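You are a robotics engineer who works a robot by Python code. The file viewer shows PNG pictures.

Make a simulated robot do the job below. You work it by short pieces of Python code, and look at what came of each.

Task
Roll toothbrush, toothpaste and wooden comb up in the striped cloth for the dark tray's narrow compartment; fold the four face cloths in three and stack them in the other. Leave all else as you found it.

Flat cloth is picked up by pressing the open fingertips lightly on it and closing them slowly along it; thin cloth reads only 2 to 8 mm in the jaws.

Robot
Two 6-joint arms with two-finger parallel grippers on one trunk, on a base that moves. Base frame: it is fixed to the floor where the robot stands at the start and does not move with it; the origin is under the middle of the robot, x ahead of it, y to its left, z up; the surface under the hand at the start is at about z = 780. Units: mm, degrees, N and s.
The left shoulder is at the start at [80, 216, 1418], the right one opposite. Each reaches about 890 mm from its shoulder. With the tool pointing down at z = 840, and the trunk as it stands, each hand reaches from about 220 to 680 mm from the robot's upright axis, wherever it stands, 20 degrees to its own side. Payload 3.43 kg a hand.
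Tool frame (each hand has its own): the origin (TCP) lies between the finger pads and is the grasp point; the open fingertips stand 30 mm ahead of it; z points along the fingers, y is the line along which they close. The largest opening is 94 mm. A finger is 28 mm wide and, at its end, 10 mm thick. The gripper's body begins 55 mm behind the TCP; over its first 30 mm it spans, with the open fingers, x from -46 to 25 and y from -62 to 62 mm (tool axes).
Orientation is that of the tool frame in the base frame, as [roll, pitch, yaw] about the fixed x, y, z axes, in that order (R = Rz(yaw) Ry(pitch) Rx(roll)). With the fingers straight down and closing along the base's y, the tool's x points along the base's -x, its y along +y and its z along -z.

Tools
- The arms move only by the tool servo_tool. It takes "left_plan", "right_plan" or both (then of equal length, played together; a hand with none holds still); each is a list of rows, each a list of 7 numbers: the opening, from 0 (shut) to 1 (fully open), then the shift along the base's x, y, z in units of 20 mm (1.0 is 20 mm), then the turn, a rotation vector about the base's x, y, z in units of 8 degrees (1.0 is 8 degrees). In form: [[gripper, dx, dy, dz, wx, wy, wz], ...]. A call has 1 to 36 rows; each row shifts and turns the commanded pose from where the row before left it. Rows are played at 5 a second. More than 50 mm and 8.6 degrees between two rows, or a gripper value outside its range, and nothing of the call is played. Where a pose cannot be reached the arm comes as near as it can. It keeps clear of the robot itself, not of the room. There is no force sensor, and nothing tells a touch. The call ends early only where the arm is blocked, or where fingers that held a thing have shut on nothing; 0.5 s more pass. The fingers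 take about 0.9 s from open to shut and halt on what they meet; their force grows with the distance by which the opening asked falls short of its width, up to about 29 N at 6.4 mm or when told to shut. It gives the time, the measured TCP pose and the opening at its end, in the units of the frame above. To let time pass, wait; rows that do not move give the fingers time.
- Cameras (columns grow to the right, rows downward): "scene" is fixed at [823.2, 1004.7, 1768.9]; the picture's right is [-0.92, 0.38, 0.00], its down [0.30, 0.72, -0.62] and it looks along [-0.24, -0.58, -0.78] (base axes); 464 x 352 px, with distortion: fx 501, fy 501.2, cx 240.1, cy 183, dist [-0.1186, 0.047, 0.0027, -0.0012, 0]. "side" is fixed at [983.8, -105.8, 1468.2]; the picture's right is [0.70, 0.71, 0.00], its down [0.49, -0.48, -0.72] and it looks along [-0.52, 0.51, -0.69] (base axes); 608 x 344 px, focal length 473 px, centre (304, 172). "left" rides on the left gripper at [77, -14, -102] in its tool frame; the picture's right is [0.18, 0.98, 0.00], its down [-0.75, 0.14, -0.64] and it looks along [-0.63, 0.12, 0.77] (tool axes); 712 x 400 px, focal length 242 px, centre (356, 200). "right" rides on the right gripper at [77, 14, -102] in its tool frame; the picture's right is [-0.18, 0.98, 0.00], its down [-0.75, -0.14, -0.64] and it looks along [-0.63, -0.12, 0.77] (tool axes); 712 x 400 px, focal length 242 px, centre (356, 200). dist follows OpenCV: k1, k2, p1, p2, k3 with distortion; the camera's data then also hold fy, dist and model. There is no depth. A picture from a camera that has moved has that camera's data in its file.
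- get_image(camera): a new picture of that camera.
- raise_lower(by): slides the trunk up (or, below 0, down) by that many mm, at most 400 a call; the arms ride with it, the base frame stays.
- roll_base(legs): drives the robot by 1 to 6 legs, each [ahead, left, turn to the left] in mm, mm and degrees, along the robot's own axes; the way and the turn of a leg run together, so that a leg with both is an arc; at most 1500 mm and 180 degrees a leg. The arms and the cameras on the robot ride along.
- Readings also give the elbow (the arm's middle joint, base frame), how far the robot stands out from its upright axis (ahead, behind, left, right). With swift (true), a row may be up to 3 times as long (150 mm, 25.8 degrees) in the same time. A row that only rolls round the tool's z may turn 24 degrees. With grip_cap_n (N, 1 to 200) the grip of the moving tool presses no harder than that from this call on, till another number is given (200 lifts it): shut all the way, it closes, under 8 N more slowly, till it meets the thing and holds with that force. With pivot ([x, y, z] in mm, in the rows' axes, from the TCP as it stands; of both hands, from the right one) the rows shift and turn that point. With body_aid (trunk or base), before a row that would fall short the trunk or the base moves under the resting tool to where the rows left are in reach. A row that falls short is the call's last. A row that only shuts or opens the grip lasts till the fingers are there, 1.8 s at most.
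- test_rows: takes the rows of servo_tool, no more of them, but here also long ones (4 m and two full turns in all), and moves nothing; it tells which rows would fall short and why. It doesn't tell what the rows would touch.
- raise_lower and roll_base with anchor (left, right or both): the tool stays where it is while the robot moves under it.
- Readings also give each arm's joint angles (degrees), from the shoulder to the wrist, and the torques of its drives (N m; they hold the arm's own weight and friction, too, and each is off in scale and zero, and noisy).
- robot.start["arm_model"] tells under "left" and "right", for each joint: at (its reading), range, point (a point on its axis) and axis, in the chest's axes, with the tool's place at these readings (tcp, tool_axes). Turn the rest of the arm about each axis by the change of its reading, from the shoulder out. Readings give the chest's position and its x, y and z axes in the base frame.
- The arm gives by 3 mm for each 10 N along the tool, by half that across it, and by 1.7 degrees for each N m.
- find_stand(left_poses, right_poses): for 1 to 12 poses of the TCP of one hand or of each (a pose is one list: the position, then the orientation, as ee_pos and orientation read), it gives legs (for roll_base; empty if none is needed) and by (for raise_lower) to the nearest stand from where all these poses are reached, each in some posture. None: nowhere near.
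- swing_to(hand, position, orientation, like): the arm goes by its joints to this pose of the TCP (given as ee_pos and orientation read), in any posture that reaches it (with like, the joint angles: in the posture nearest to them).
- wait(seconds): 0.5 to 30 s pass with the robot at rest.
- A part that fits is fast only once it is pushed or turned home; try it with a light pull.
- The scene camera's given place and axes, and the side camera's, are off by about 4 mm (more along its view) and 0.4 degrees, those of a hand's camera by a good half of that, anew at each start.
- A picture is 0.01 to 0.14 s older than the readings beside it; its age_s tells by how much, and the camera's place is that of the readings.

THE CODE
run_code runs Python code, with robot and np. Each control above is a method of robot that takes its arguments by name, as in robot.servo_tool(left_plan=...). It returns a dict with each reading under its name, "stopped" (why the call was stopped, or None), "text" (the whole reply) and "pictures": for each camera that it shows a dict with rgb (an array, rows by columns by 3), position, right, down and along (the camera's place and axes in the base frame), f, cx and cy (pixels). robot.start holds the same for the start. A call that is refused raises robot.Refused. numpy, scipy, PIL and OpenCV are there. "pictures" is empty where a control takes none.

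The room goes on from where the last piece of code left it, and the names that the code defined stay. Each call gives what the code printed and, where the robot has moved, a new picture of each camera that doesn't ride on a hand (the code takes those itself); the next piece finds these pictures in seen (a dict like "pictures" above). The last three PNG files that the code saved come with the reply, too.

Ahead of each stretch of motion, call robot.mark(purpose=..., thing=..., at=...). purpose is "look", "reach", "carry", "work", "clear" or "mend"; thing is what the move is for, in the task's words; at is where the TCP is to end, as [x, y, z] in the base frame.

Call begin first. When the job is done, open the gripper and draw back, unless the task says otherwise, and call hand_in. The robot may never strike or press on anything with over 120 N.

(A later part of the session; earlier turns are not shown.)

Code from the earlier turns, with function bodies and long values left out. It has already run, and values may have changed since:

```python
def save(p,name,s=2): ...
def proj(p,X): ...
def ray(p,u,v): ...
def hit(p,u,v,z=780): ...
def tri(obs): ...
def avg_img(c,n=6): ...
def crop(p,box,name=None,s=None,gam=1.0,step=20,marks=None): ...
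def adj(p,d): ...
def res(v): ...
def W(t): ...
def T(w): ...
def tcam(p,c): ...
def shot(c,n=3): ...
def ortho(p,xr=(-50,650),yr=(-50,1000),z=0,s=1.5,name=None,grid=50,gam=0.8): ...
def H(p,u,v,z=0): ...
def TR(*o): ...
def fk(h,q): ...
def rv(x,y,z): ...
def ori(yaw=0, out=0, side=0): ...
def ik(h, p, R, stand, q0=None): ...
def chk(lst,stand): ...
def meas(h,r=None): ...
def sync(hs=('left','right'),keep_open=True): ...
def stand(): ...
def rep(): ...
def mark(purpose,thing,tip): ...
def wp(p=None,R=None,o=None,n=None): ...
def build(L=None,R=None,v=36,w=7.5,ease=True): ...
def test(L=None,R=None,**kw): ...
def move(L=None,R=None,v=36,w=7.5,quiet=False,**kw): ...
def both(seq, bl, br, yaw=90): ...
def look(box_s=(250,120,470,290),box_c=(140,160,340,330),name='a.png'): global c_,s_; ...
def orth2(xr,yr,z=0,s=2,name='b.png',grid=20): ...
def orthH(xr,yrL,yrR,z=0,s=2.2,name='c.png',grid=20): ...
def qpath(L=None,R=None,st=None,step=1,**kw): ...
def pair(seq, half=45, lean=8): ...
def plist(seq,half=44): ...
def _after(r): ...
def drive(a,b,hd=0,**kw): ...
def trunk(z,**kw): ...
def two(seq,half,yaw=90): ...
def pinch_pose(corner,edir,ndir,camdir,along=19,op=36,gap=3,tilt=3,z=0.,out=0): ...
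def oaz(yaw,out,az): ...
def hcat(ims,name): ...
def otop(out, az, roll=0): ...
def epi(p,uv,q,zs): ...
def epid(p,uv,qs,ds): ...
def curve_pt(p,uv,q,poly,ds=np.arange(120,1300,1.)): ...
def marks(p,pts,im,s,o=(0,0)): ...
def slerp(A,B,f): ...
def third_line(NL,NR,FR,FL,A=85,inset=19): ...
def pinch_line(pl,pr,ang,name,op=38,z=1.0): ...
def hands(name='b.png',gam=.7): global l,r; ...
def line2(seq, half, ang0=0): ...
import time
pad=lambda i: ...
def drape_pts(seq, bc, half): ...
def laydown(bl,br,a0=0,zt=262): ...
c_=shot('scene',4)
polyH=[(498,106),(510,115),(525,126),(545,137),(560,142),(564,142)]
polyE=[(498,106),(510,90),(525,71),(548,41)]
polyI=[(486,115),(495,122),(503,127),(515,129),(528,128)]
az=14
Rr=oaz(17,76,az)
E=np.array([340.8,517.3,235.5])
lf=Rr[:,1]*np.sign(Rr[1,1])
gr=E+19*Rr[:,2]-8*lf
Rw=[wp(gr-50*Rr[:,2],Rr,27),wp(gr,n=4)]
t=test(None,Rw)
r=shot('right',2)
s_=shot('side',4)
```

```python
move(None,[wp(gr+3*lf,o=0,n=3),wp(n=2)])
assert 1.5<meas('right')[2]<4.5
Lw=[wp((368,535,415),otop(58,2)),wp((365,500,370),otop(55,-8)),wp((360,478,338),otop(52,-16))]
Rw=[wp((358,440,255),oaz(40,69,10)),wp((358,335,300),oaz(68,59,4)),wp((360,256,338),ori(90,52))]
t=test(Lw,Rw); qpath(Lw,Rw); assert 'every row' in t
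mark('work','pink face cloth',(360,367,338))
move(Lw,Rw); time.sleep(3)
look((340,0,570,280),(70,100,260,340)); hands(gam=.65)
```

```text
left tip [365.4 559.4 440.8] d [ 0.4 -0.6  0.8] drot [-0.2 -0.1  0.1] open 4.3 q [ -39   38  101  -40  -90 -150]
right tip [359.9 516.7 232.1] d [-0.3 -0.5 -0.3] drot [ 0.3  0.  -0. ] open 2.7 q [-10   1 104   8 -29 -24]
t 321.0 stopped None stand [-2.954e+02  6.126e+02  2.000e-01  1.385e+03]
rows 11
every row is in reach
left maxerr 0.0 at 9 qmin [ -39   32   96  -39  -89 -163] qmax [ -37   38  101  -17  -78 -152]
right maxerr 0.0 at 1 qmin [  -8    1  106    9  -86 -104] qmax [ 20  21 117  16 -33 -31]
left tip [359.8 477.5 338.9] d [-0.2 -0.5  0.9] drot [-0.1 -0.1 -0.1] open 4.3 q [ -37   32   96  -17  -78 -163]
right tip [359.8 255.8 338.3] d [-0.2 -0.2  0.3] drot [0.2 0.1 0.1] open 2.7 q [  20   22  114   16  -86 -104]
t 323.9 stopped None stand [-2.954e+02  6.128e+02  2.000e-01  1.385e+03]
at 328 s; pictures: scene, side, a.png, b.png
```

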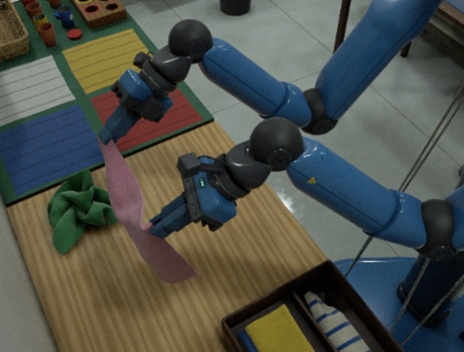

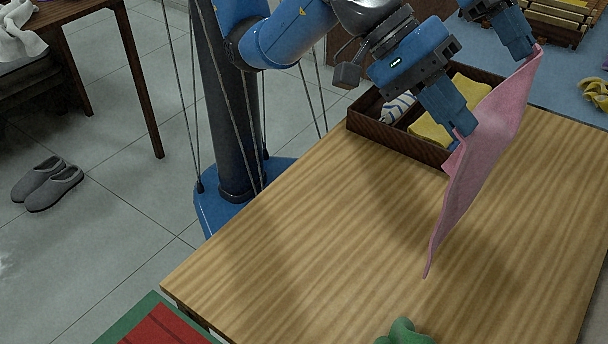

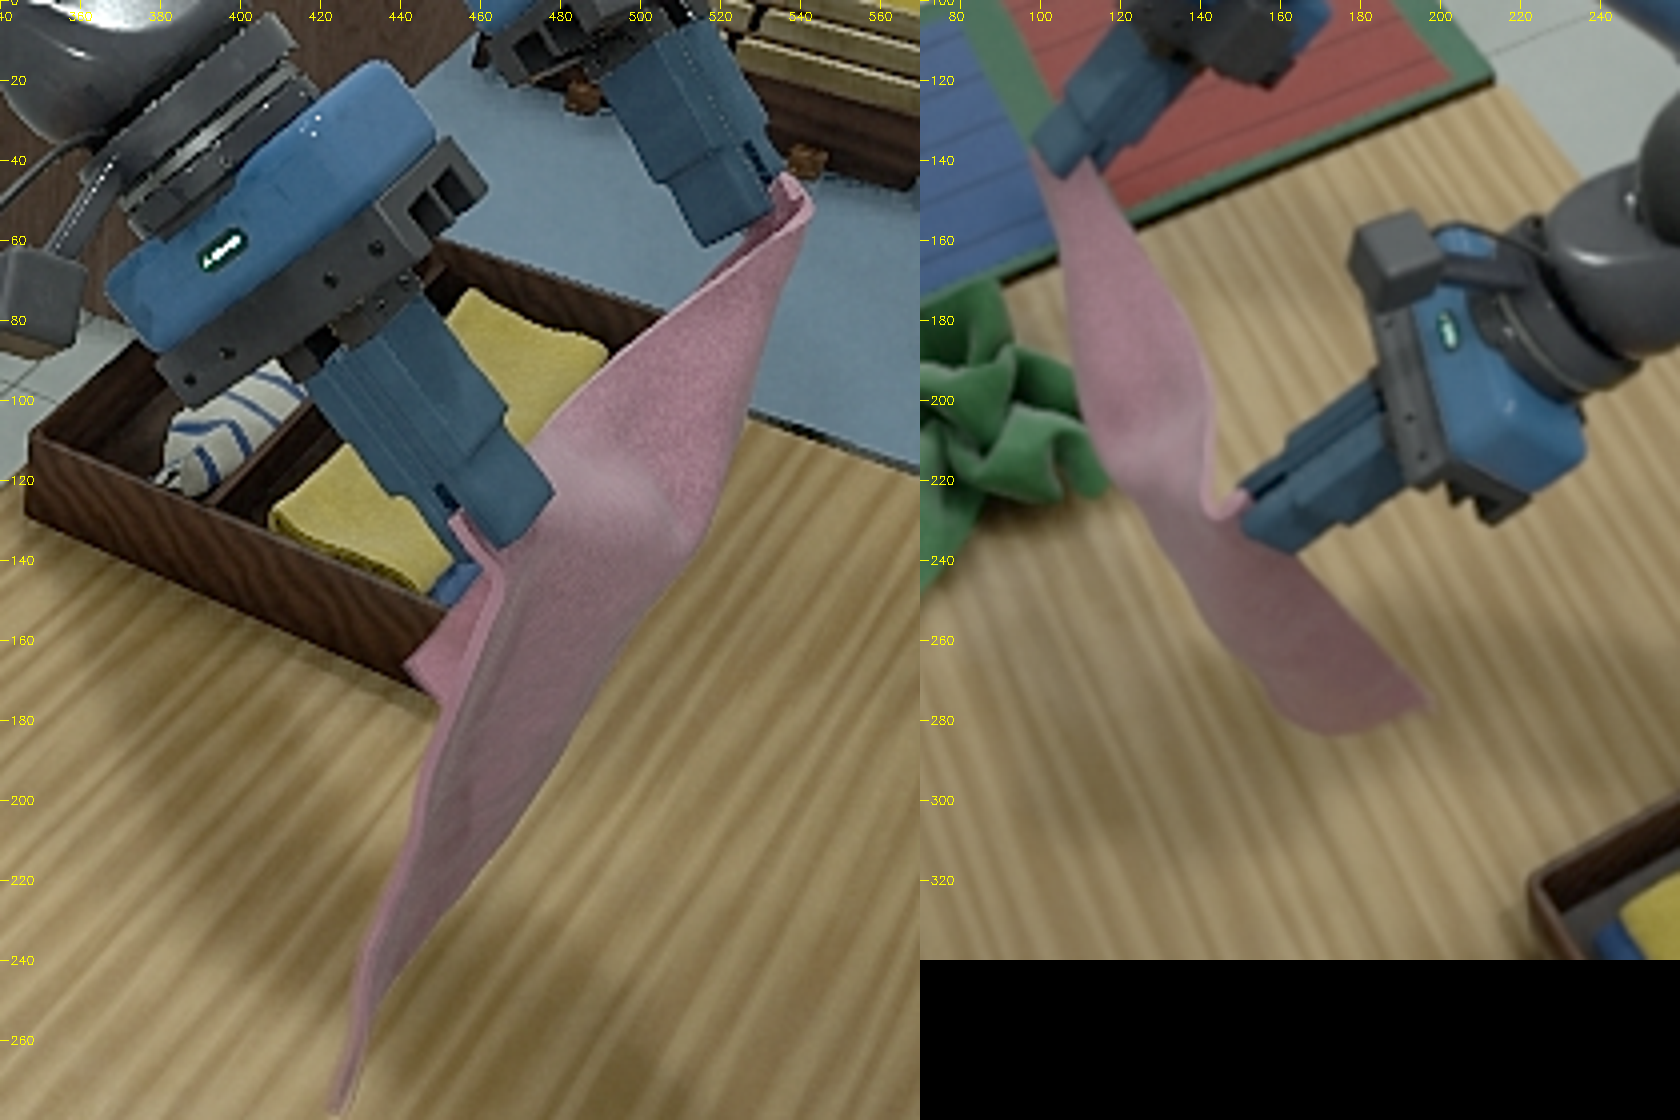

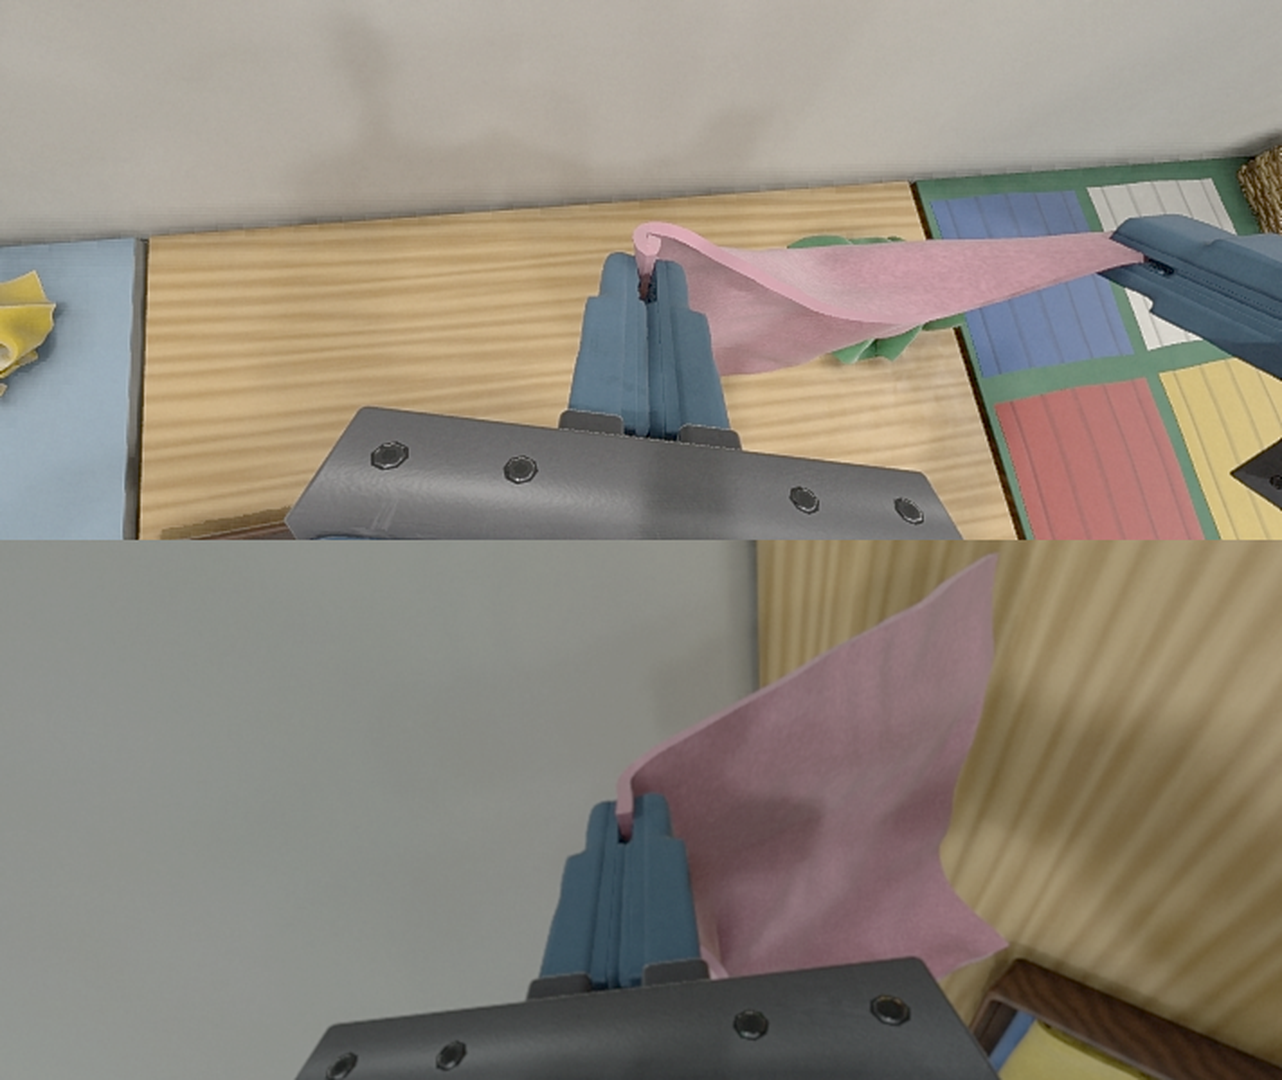

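```python
print('LB',TR((s_,441,167),(c_,197,277),(r,559,223)),'RB',TR((s_,424,278),(r,553,8)))
polyB=[(197,277),(188,281),(175,284),(163,281),(155,270),(140,248),(130,230)]
for uv in [(545,213),(530,197),(522,175),(527,150),(540,105),(551,70)]: print(curve_pt(r,uv,c_,polyB))
```

```text
LB (array([290.6, 453.2,  93.8]), array([3.8, 3.1, 1. ])) RB (array([368.3, 221.7,  82.3]), array([0.5, 0.5]))
(array([310.3, 450.7,  89.8]), np.float64(0.0))
(array([335.2, 440. ,  82.6]), np.float64(0.1))
(array([354.7, 413.2,  77.1]), np.float64(0.0))
(array([358.1, 374.9,  75.5]), np.float64(0.2))
(array([361.1, 318.6,  67. ]), np.float64(0.1))
(array([361.2, 280.6,  64.7]), np.float64(0.1))
at 328 s; pictures: none, as the robot has not moved
```

```python
Lw=[wp((415,482,305),otop(80,-18),n=5)]
Rw=[wp((412,248,308),ori(90,49),n=5)]
t=test(Lw,Rw); qpath(Lw,Rw); assert 'every row' in t
mark('work','pink face cloth',(143,365,15))
move(Lw,Rw); time.sleep(3)
look((380,40,608,330),(50,100,240,340)); hands(gam=.65)
```

```text
rows 5
every row is in reach
left maxerr 0.0 at 2 qmin [ -37   24   83  -31  -69 -162] qmax [ -34   30   95  -18  -31 -150]
right maxerr 0.0 at 3 qmin [  19   22  100   14  -85 -105] qmax [  20   27  112   15  -80 -104]
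left tip [415.4 480.9 305.5] d [ 0.4 -1.1  0.5] drot [-0.2 -0.3  0.2] open 4.3 q [ -34   24   83  -32  -31 -149]
right tip [411.6 247.6 307.6] d [-0.4 -0.4 -0.4] drot [-0.   0.1  0. ] open 2.7 q [  19   27  100   14  -80 -105]
t 329.6 stopped None stand [-2.956e+02  6.125e+02  2.000e-01  1.385e+03]
at 332 s; pictures: scene, side, a.png, b.png
```

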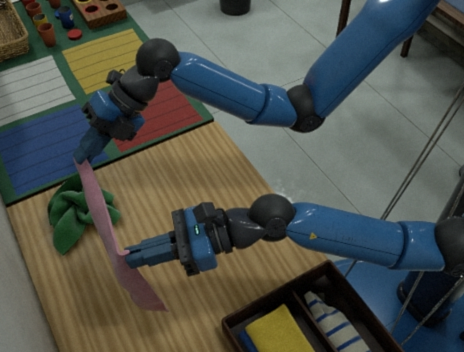

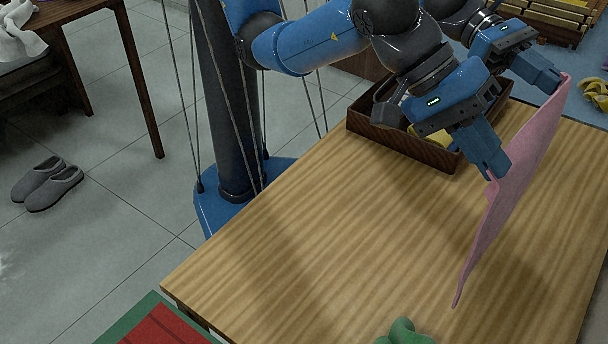

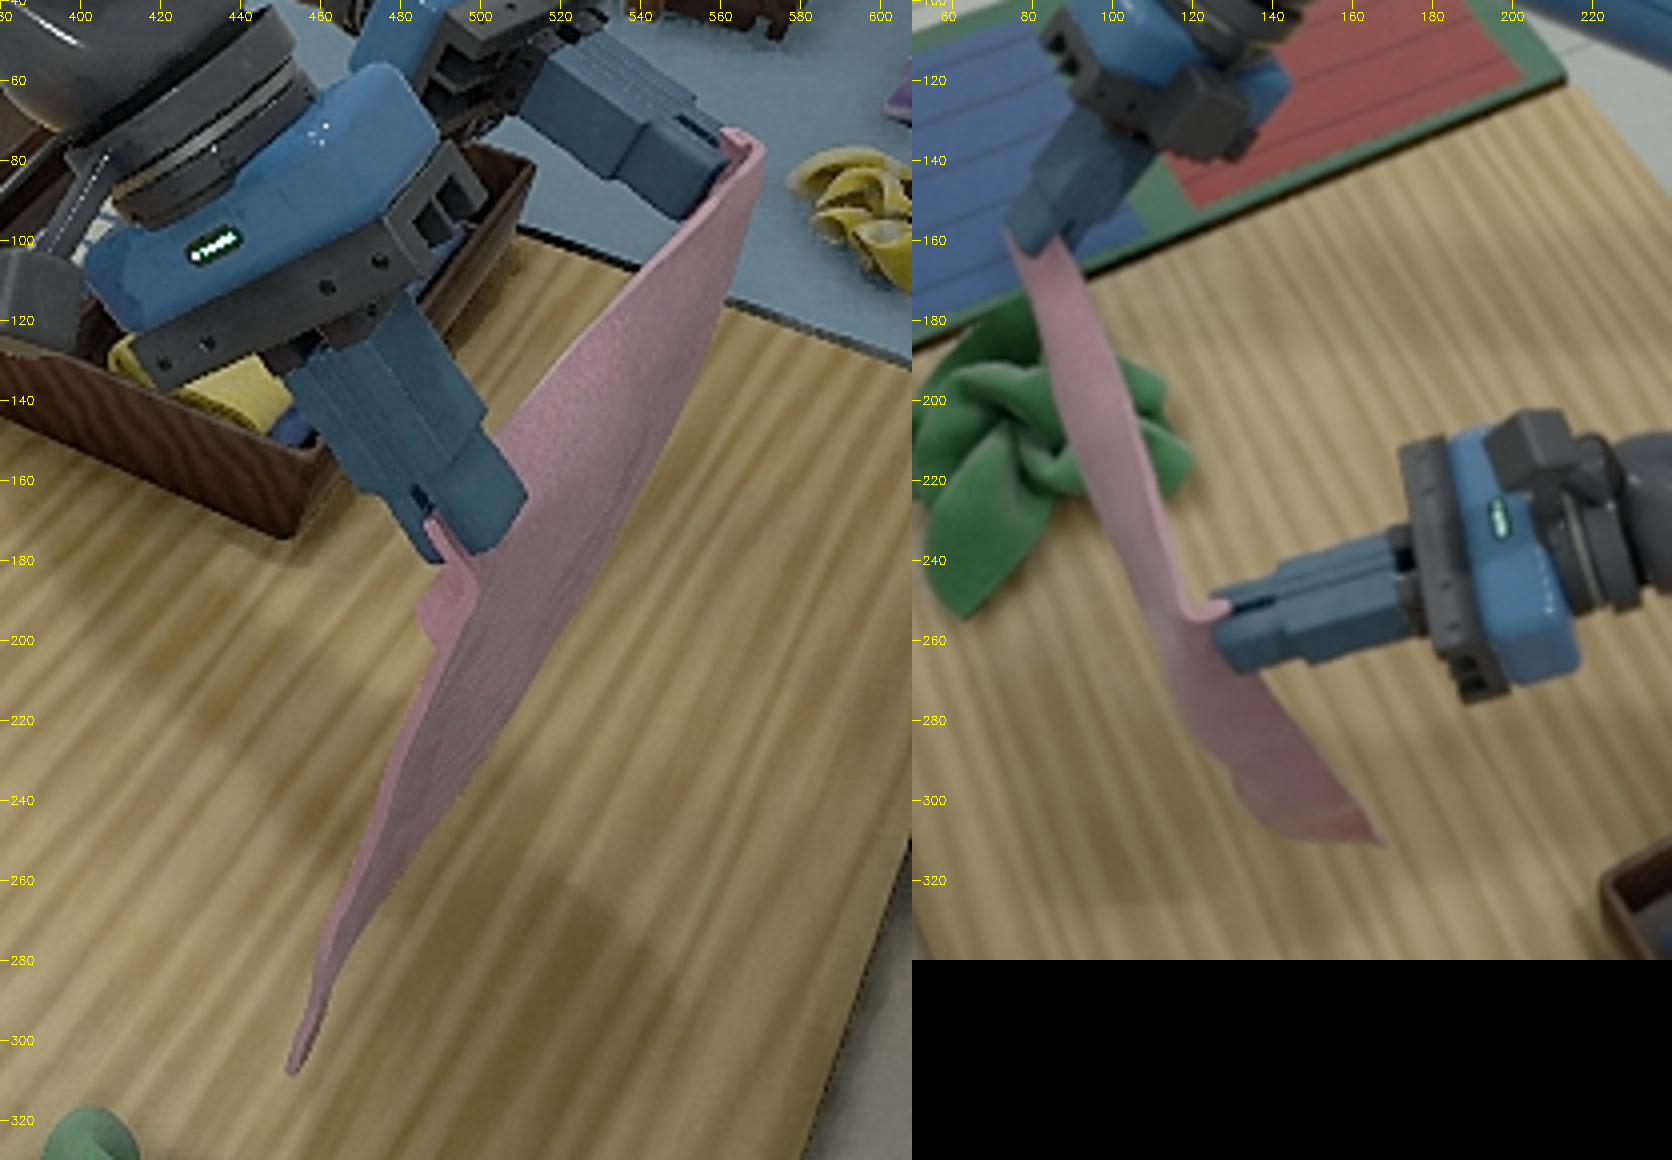

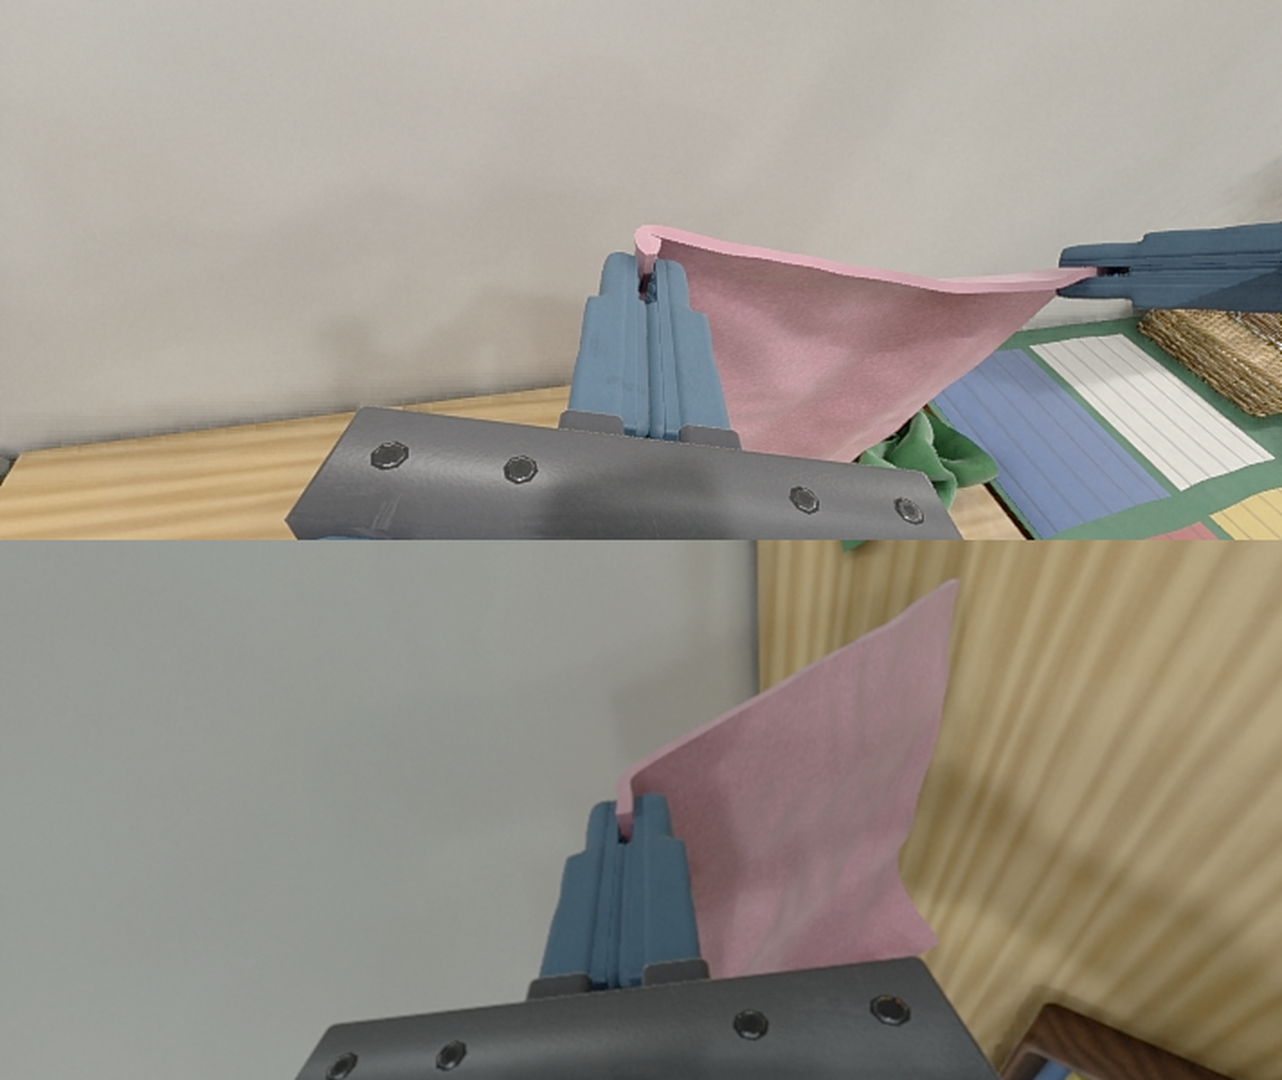

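```python
print('LB',TR((s_,484,191),(c_,168,311),(r,520,224)),'RB',TR((s_,453,309),(r,531,22)))
polyB=[(168,311),(155,311),(145,310),(136,305),(130,293),(120,282)]
for uv in [(510,208),(502,193),(499,180),(505,160),(515,115),(524,70)]: print(curve_pt(r,uv,c_,polyB))
```

```text
LB (array([371.4, 475.6,  62.9]), array([2.1, 1.3, 1.2])) RB (array([423.4, 222.1,  48.7]), array([1., 1.]))
(array([392.9, 460.5,  56.1]), np.float64(0.1))
(array([411.1, 443.5,  49.6]), np.float64(0.1))
(array([420.9, 424.6,  45.9]), np.float64(0.1))
(array([421.2, 392. ,  39.7]), np.float64(0.1))
(array([431.5, 336.4,  11.9]), np.float64(1.7))
(array([451.1, 293.5, -39.5]), np.float64(12.6))
at 332 s; pictures: none, as the robot has not moved
```

```python
Rs=[(438,277,47,2),(432,259,46,2),(400,240,44,2),(352,200,41,2),(276,132,36,3),(204,68,30,3),(163,30,26,3),(145,15,25,2)]
Ls=[(438,268,76,2),(432,250,72,2),(397,230,66,2),(345,190,58,2),(264,122,46,3),(186,60,33,3),(140,26,23,3),(120,12,19,2)]
L=[wp((a,481,z),otop(o,-18),0,n) for a,z,o,n in Ls]; R=[wp((a,248,z),ori(90,o),0,n) for a,z,o,n in Rs]
t=test(L,R); qpath(L,R); assert 'every row' in t
move(L,R); time.sleep(1)
look((280,130,530,330),(90,170,290,352)); hands(gam=.65); orth2((90,440),(190,530),z=4,s=2.7,name='c.png')
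```

```text
rows 19
every row is in reach
left maxerr 0.0 at 1 qmin [ -51    9   73  -31  -77 -155] qmax [ -33   27   89  -10  -29 -146]
right maxerr 0.0 at 12 qmin [  17   -9   90   13  -78 -121] qmax [  30   30  105   14  -73 -105]
left tip [120.  480.2  12.9] d [-0.  -0.8  0.9] drot [-0.1 -0.3  0.2] open 4.3 q [ -51   10   83  -11  -77 -146]
right tip [144.  247.4  15.3] d [-1.  -0.6  0.3] drot [ 0.1 -0.1  0.1] open 2.7 q [  30   -9  103   13  -73 -122]
t 336.2 stopped None stand [-2.9580e+02  6.1270e+02  2.0000e-01  1.3851e+03]
at 336 s; pictures: scene, side, a.png, b.png, c.png
```

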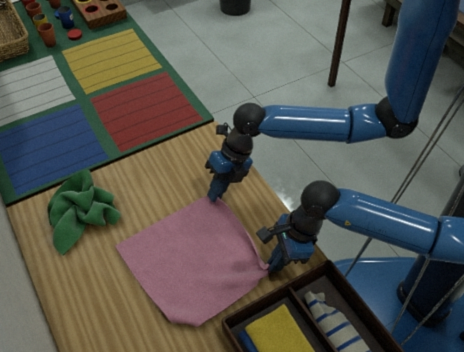

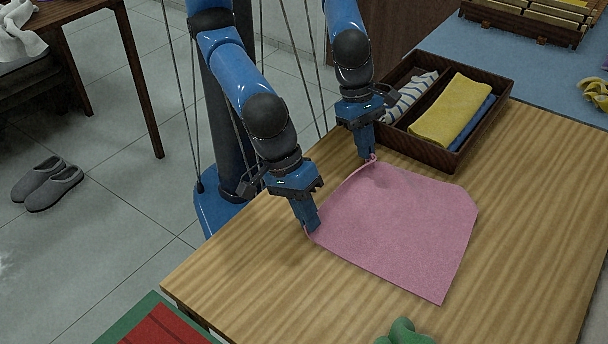

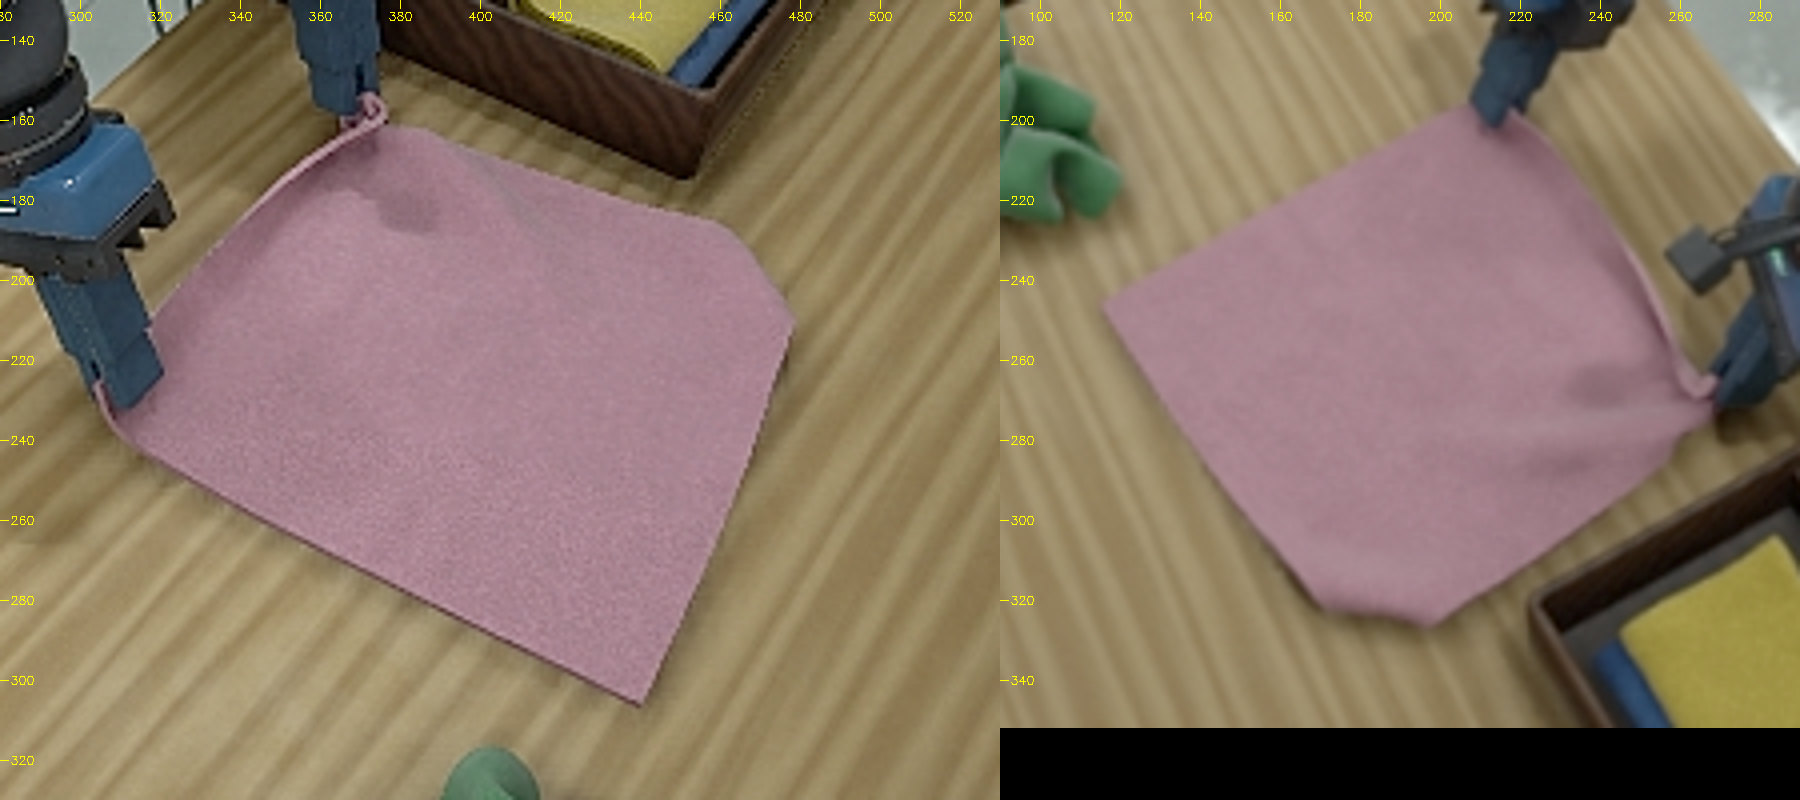

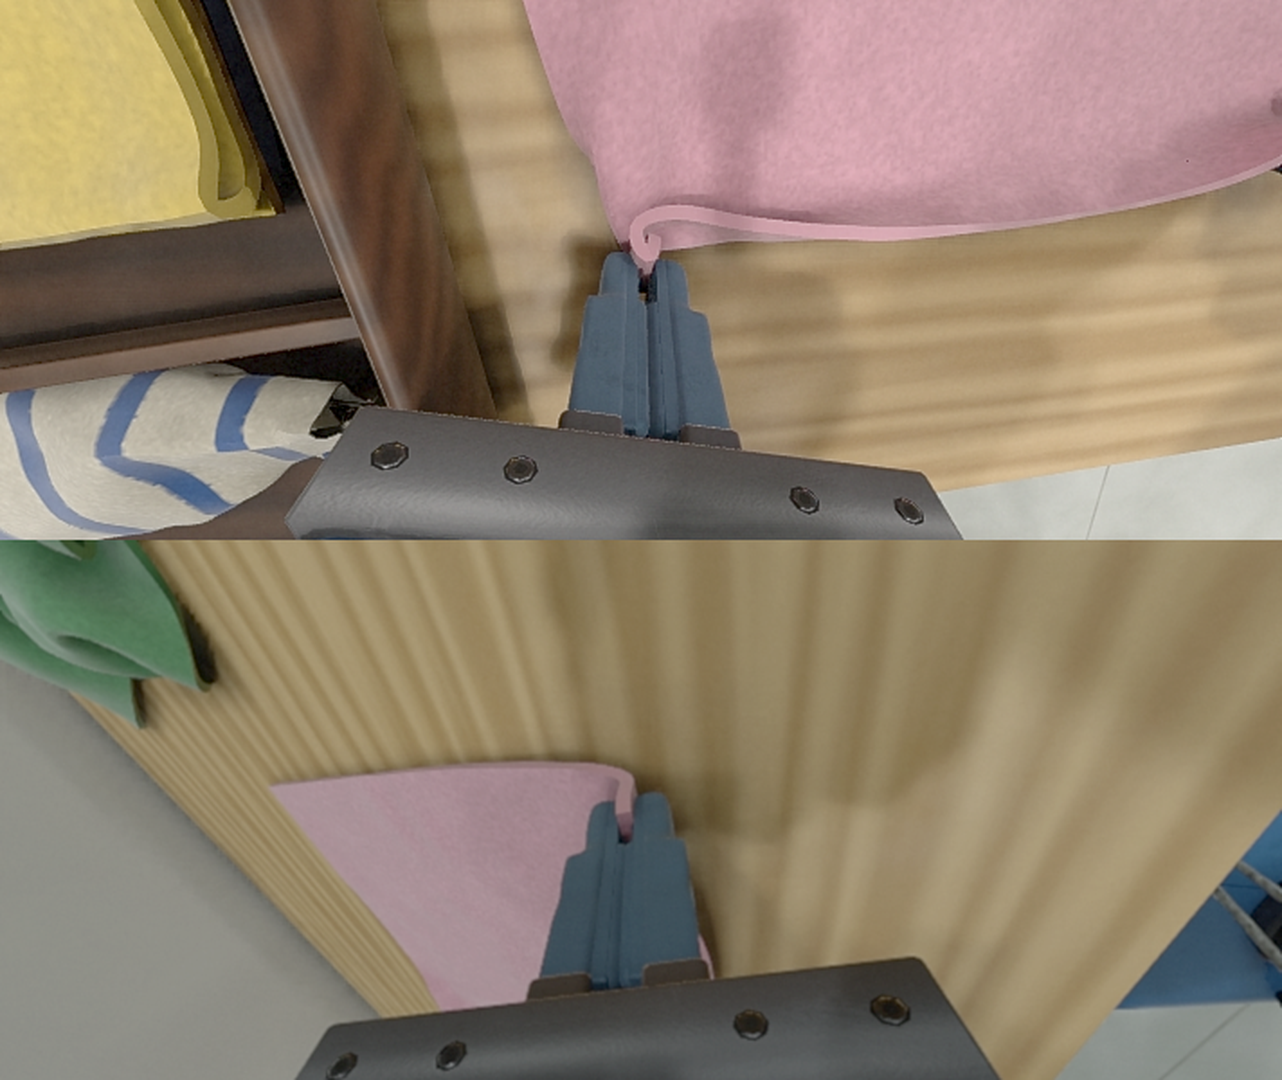

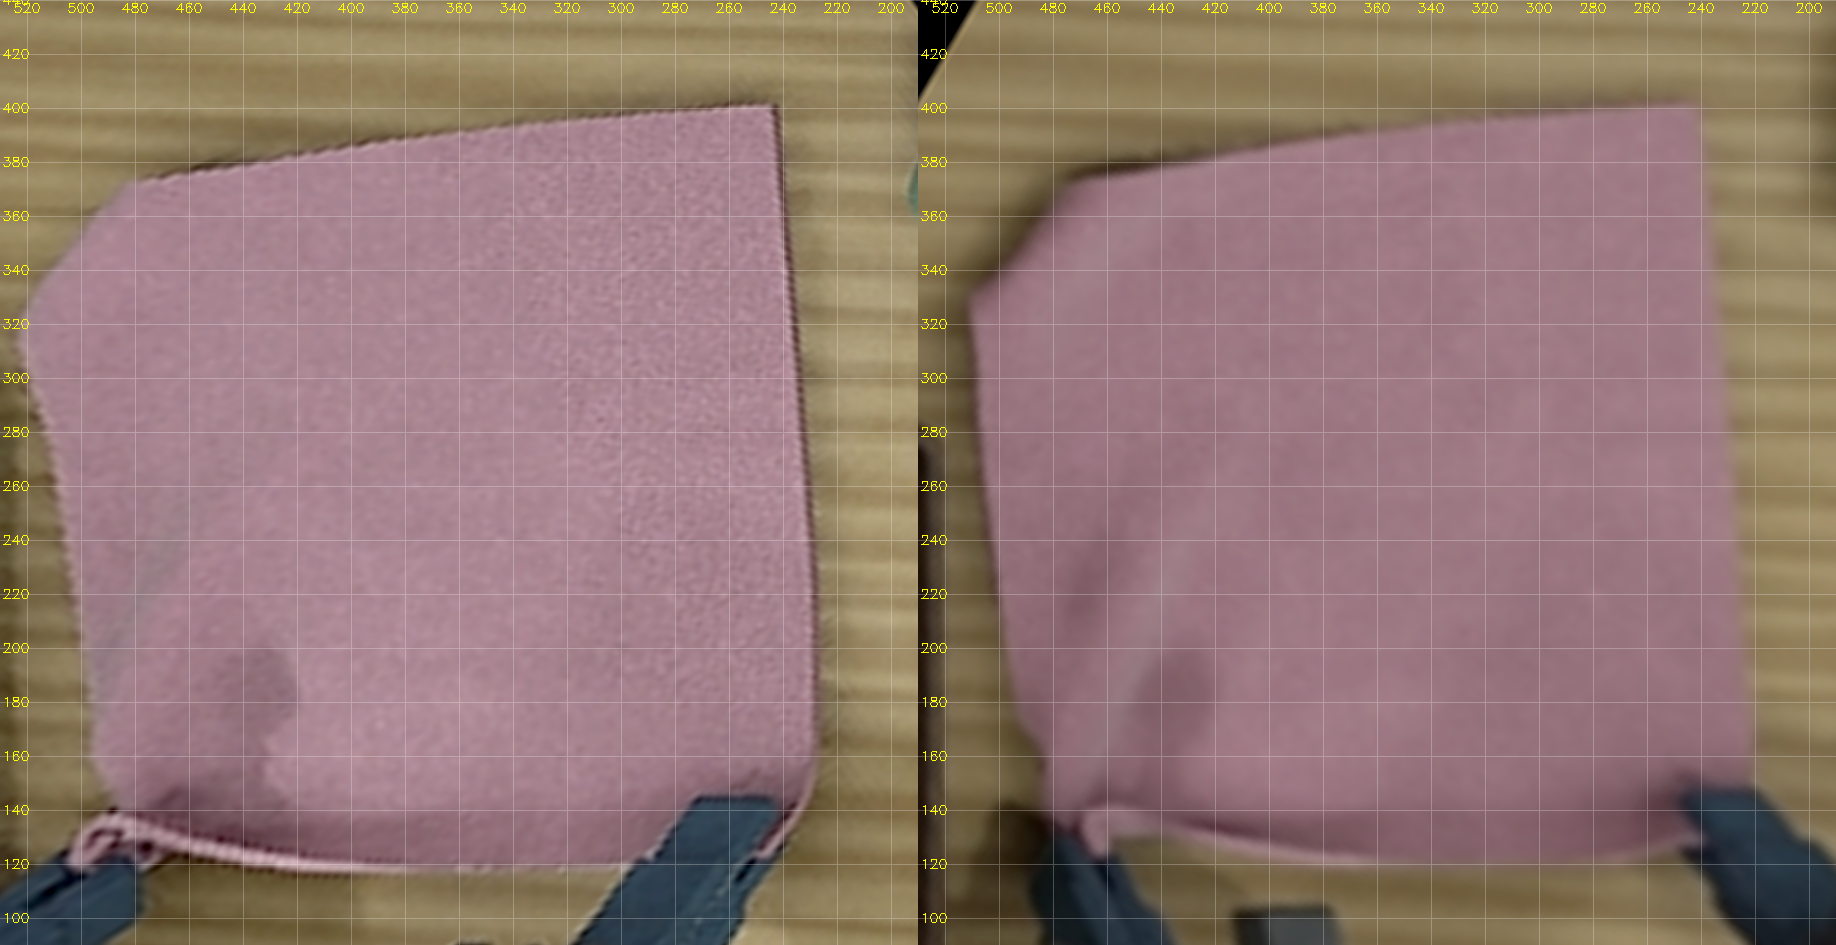

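```python
pl=np.array([182.,477.]); pr=np.array([210.5,245.]); ang=7
L=[wp(o=20,n=1),wp((100,484,28),otop(13,-18),26,2),wp((104,482,62),oaz(-160,8,-10),32,2)]
R=[wp(o=18,n=1),wp((122,248,30),ori(90,20),22,2),wp((126,247,60),ori(90,13),30,2)]
L2=[wp((150,479,62),ori(-120,3),38,3),wp((*pl,28),ori(-90+ang),38,3)]; R2=[wp((175,246,58),ori(90+ang,5),38,3),wp((*pr,28),ori(90+ang),38,3)]
t=test(L+L2,R+R2); qpath(L+L2,R+R2); assert 'every row' in t
mark('clear','pink face cloth',(115,365,60))
move(L,R,quiet=True)
mark('reach','pink face cloth',(196,361,2))
move(L2,R2); time.sleep(.5)
look((280,130,530,330),(90,170,300,352)); hands(gam=.65); orthH((70,420),(400,540),(180,320),z=4,s=3,name='c.png')
```

```text
rows 19
every row is in reach
left maxerr 0.0 at 18 qmin [ -51   10   58  -10  -97 -147] qmax [-42  30  88   0 -77 -42]
right maxerr 0.0 at 2 qmin [  20   -9   81    0 -100 -121] qmax [  30   15  110   13  -73 -117]
left tip [182.3 476.4  28.4] d [ 0.3 -0.6  0.4] drot [0.2 0.  0.1] open 38.2 q [-42  31  57   0 -88 -41]
right tip [209.5 244.   28.7] d [-1.  -1.   0.7] drot [ 0.2  0.2 -0.3] open 37.8 q [  20   16   81    0  -97 -117]
t 341.7 stopped None stand [-2.9590e+02  6.1280e+02  2.0000e-01  1.3851e+03]
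at 342 s; pictures: scene, side, a.png, b.png, c.png
```

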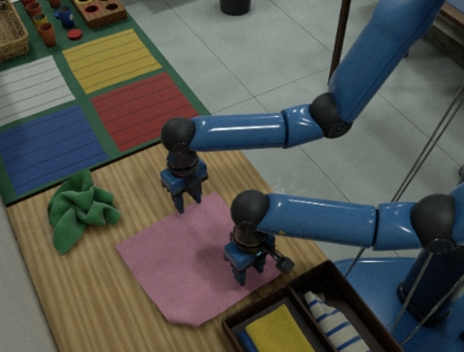

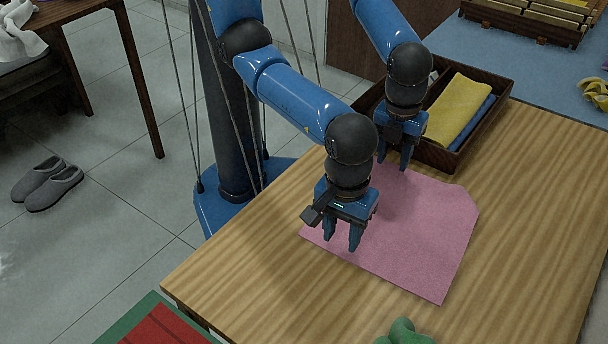

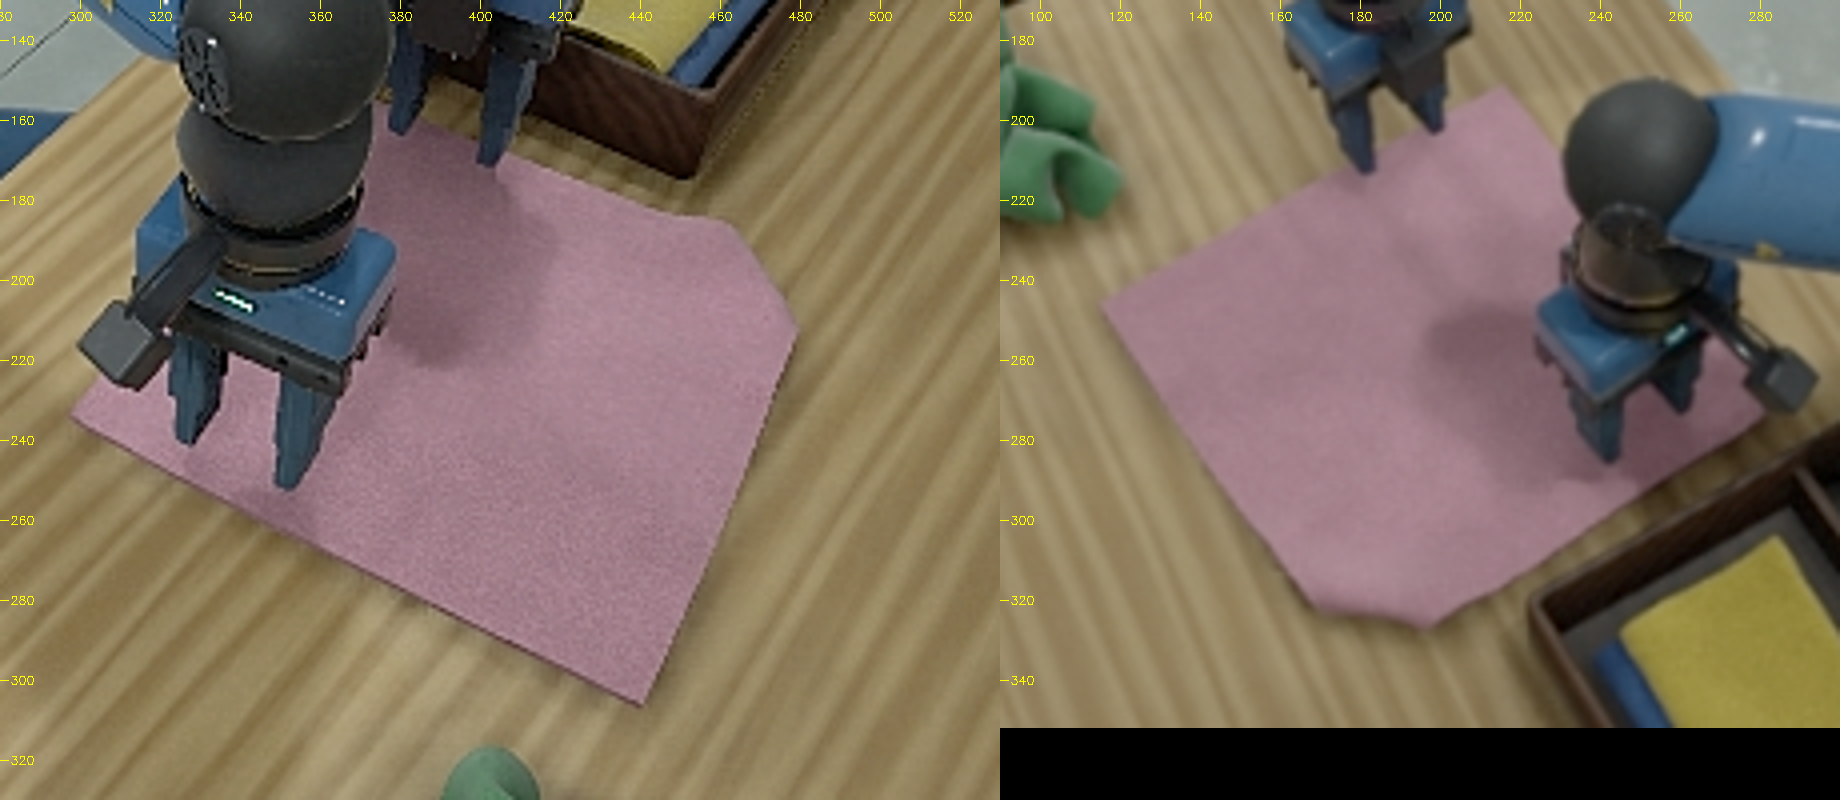

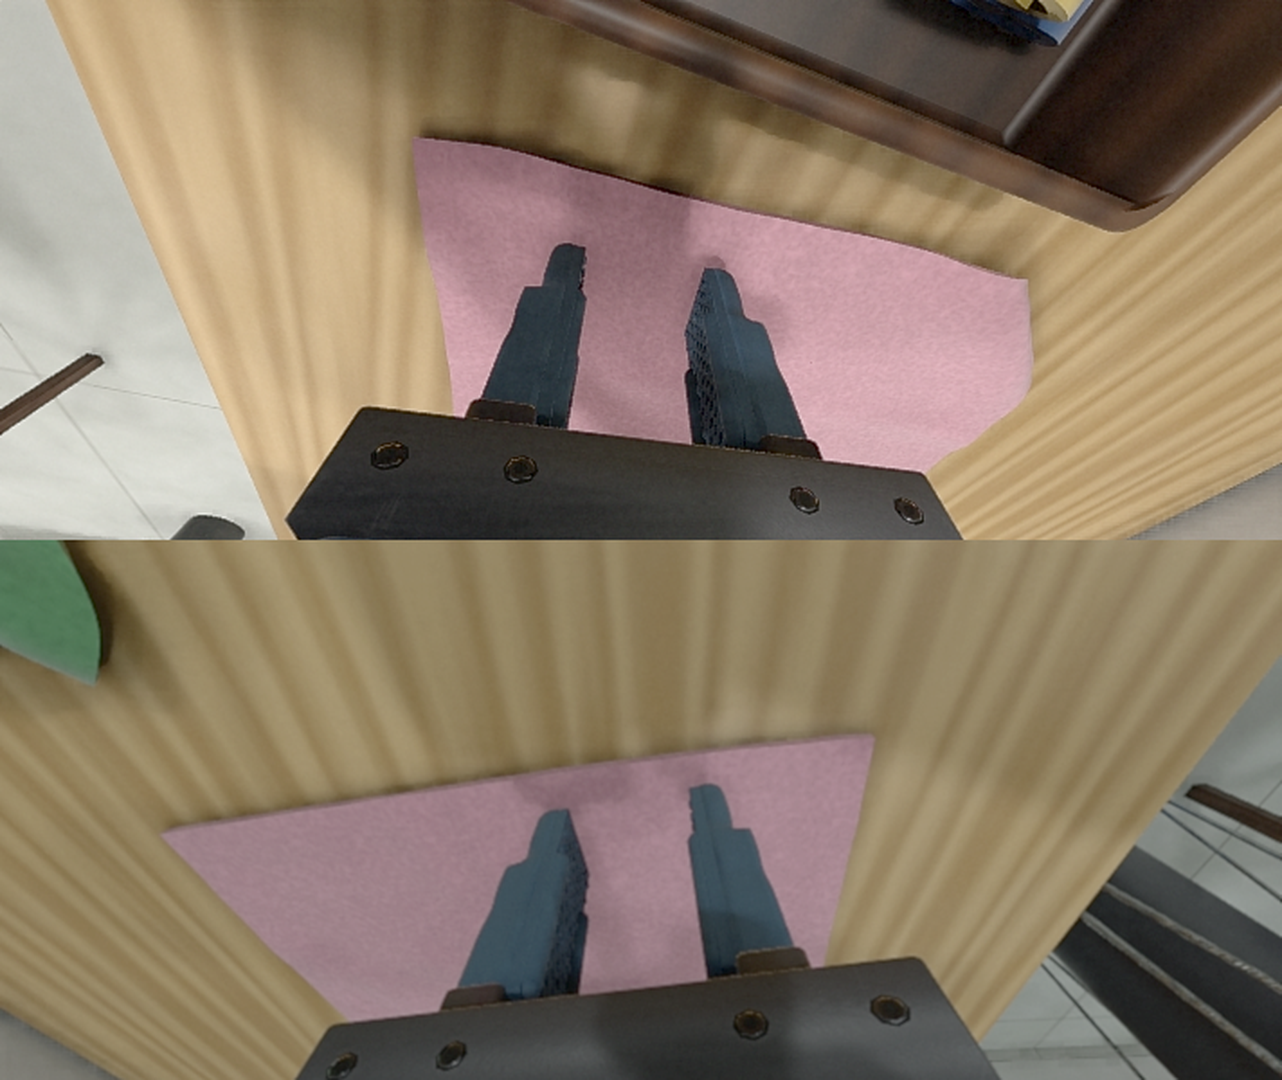

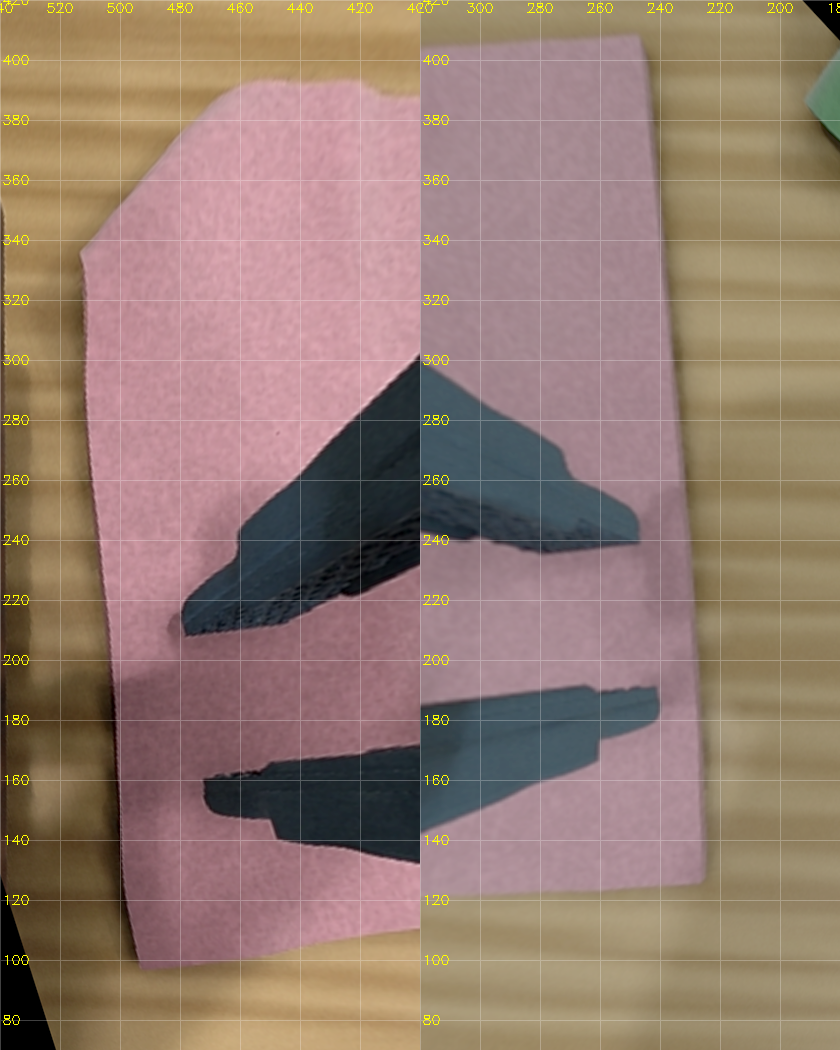

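```python
pl=np.array([186.,483.]); pr=np.array([209.,248.]); ang=5.6
move([wp((*pl,9),ori(-90+ang),41,2),wp((*pl,1.3),n=2)],[wp((*pr,9),ori(90+ang),41,2),wp((*pr,1.6),n=2)],quiet=True)
move([wp((*pl,1.5),o=0,n=6),wp(n=1)],[wp((*pr,1.8),o=0,n=6),wp(n=1)]); time.sleep(.5)
l=shot('left',3);r=shot('right',3)
hcat([crop(l,(220,80,520,220),s=3,gam=.65),crop(r,(190,80,490,220),s=3,gam=.6)],'b.png'); orthH((70,420),(400,540),(180,320),z=4,s=3,name='c.png')
```

```text
left tip [186.3 482.4   3.3] d [ 0.3 -0.6  1.8] drot [0.2 0.1 0.2] open 8.6 q [-41  32  51   0 -83 -44]
right tip [208.7 247.6   4.2] d [-0.3 -0.4  2.4] drot [-0.   0.  -0.3] open 7.0 q [  20   15   77    0  -92 -115]
t 350.8 stopped None stand [-2.9620e+02  6.1290e+02  2.0000e-01  1.3851e+03]
at 351 s; pictures: scene, side, b.png, c.png
```

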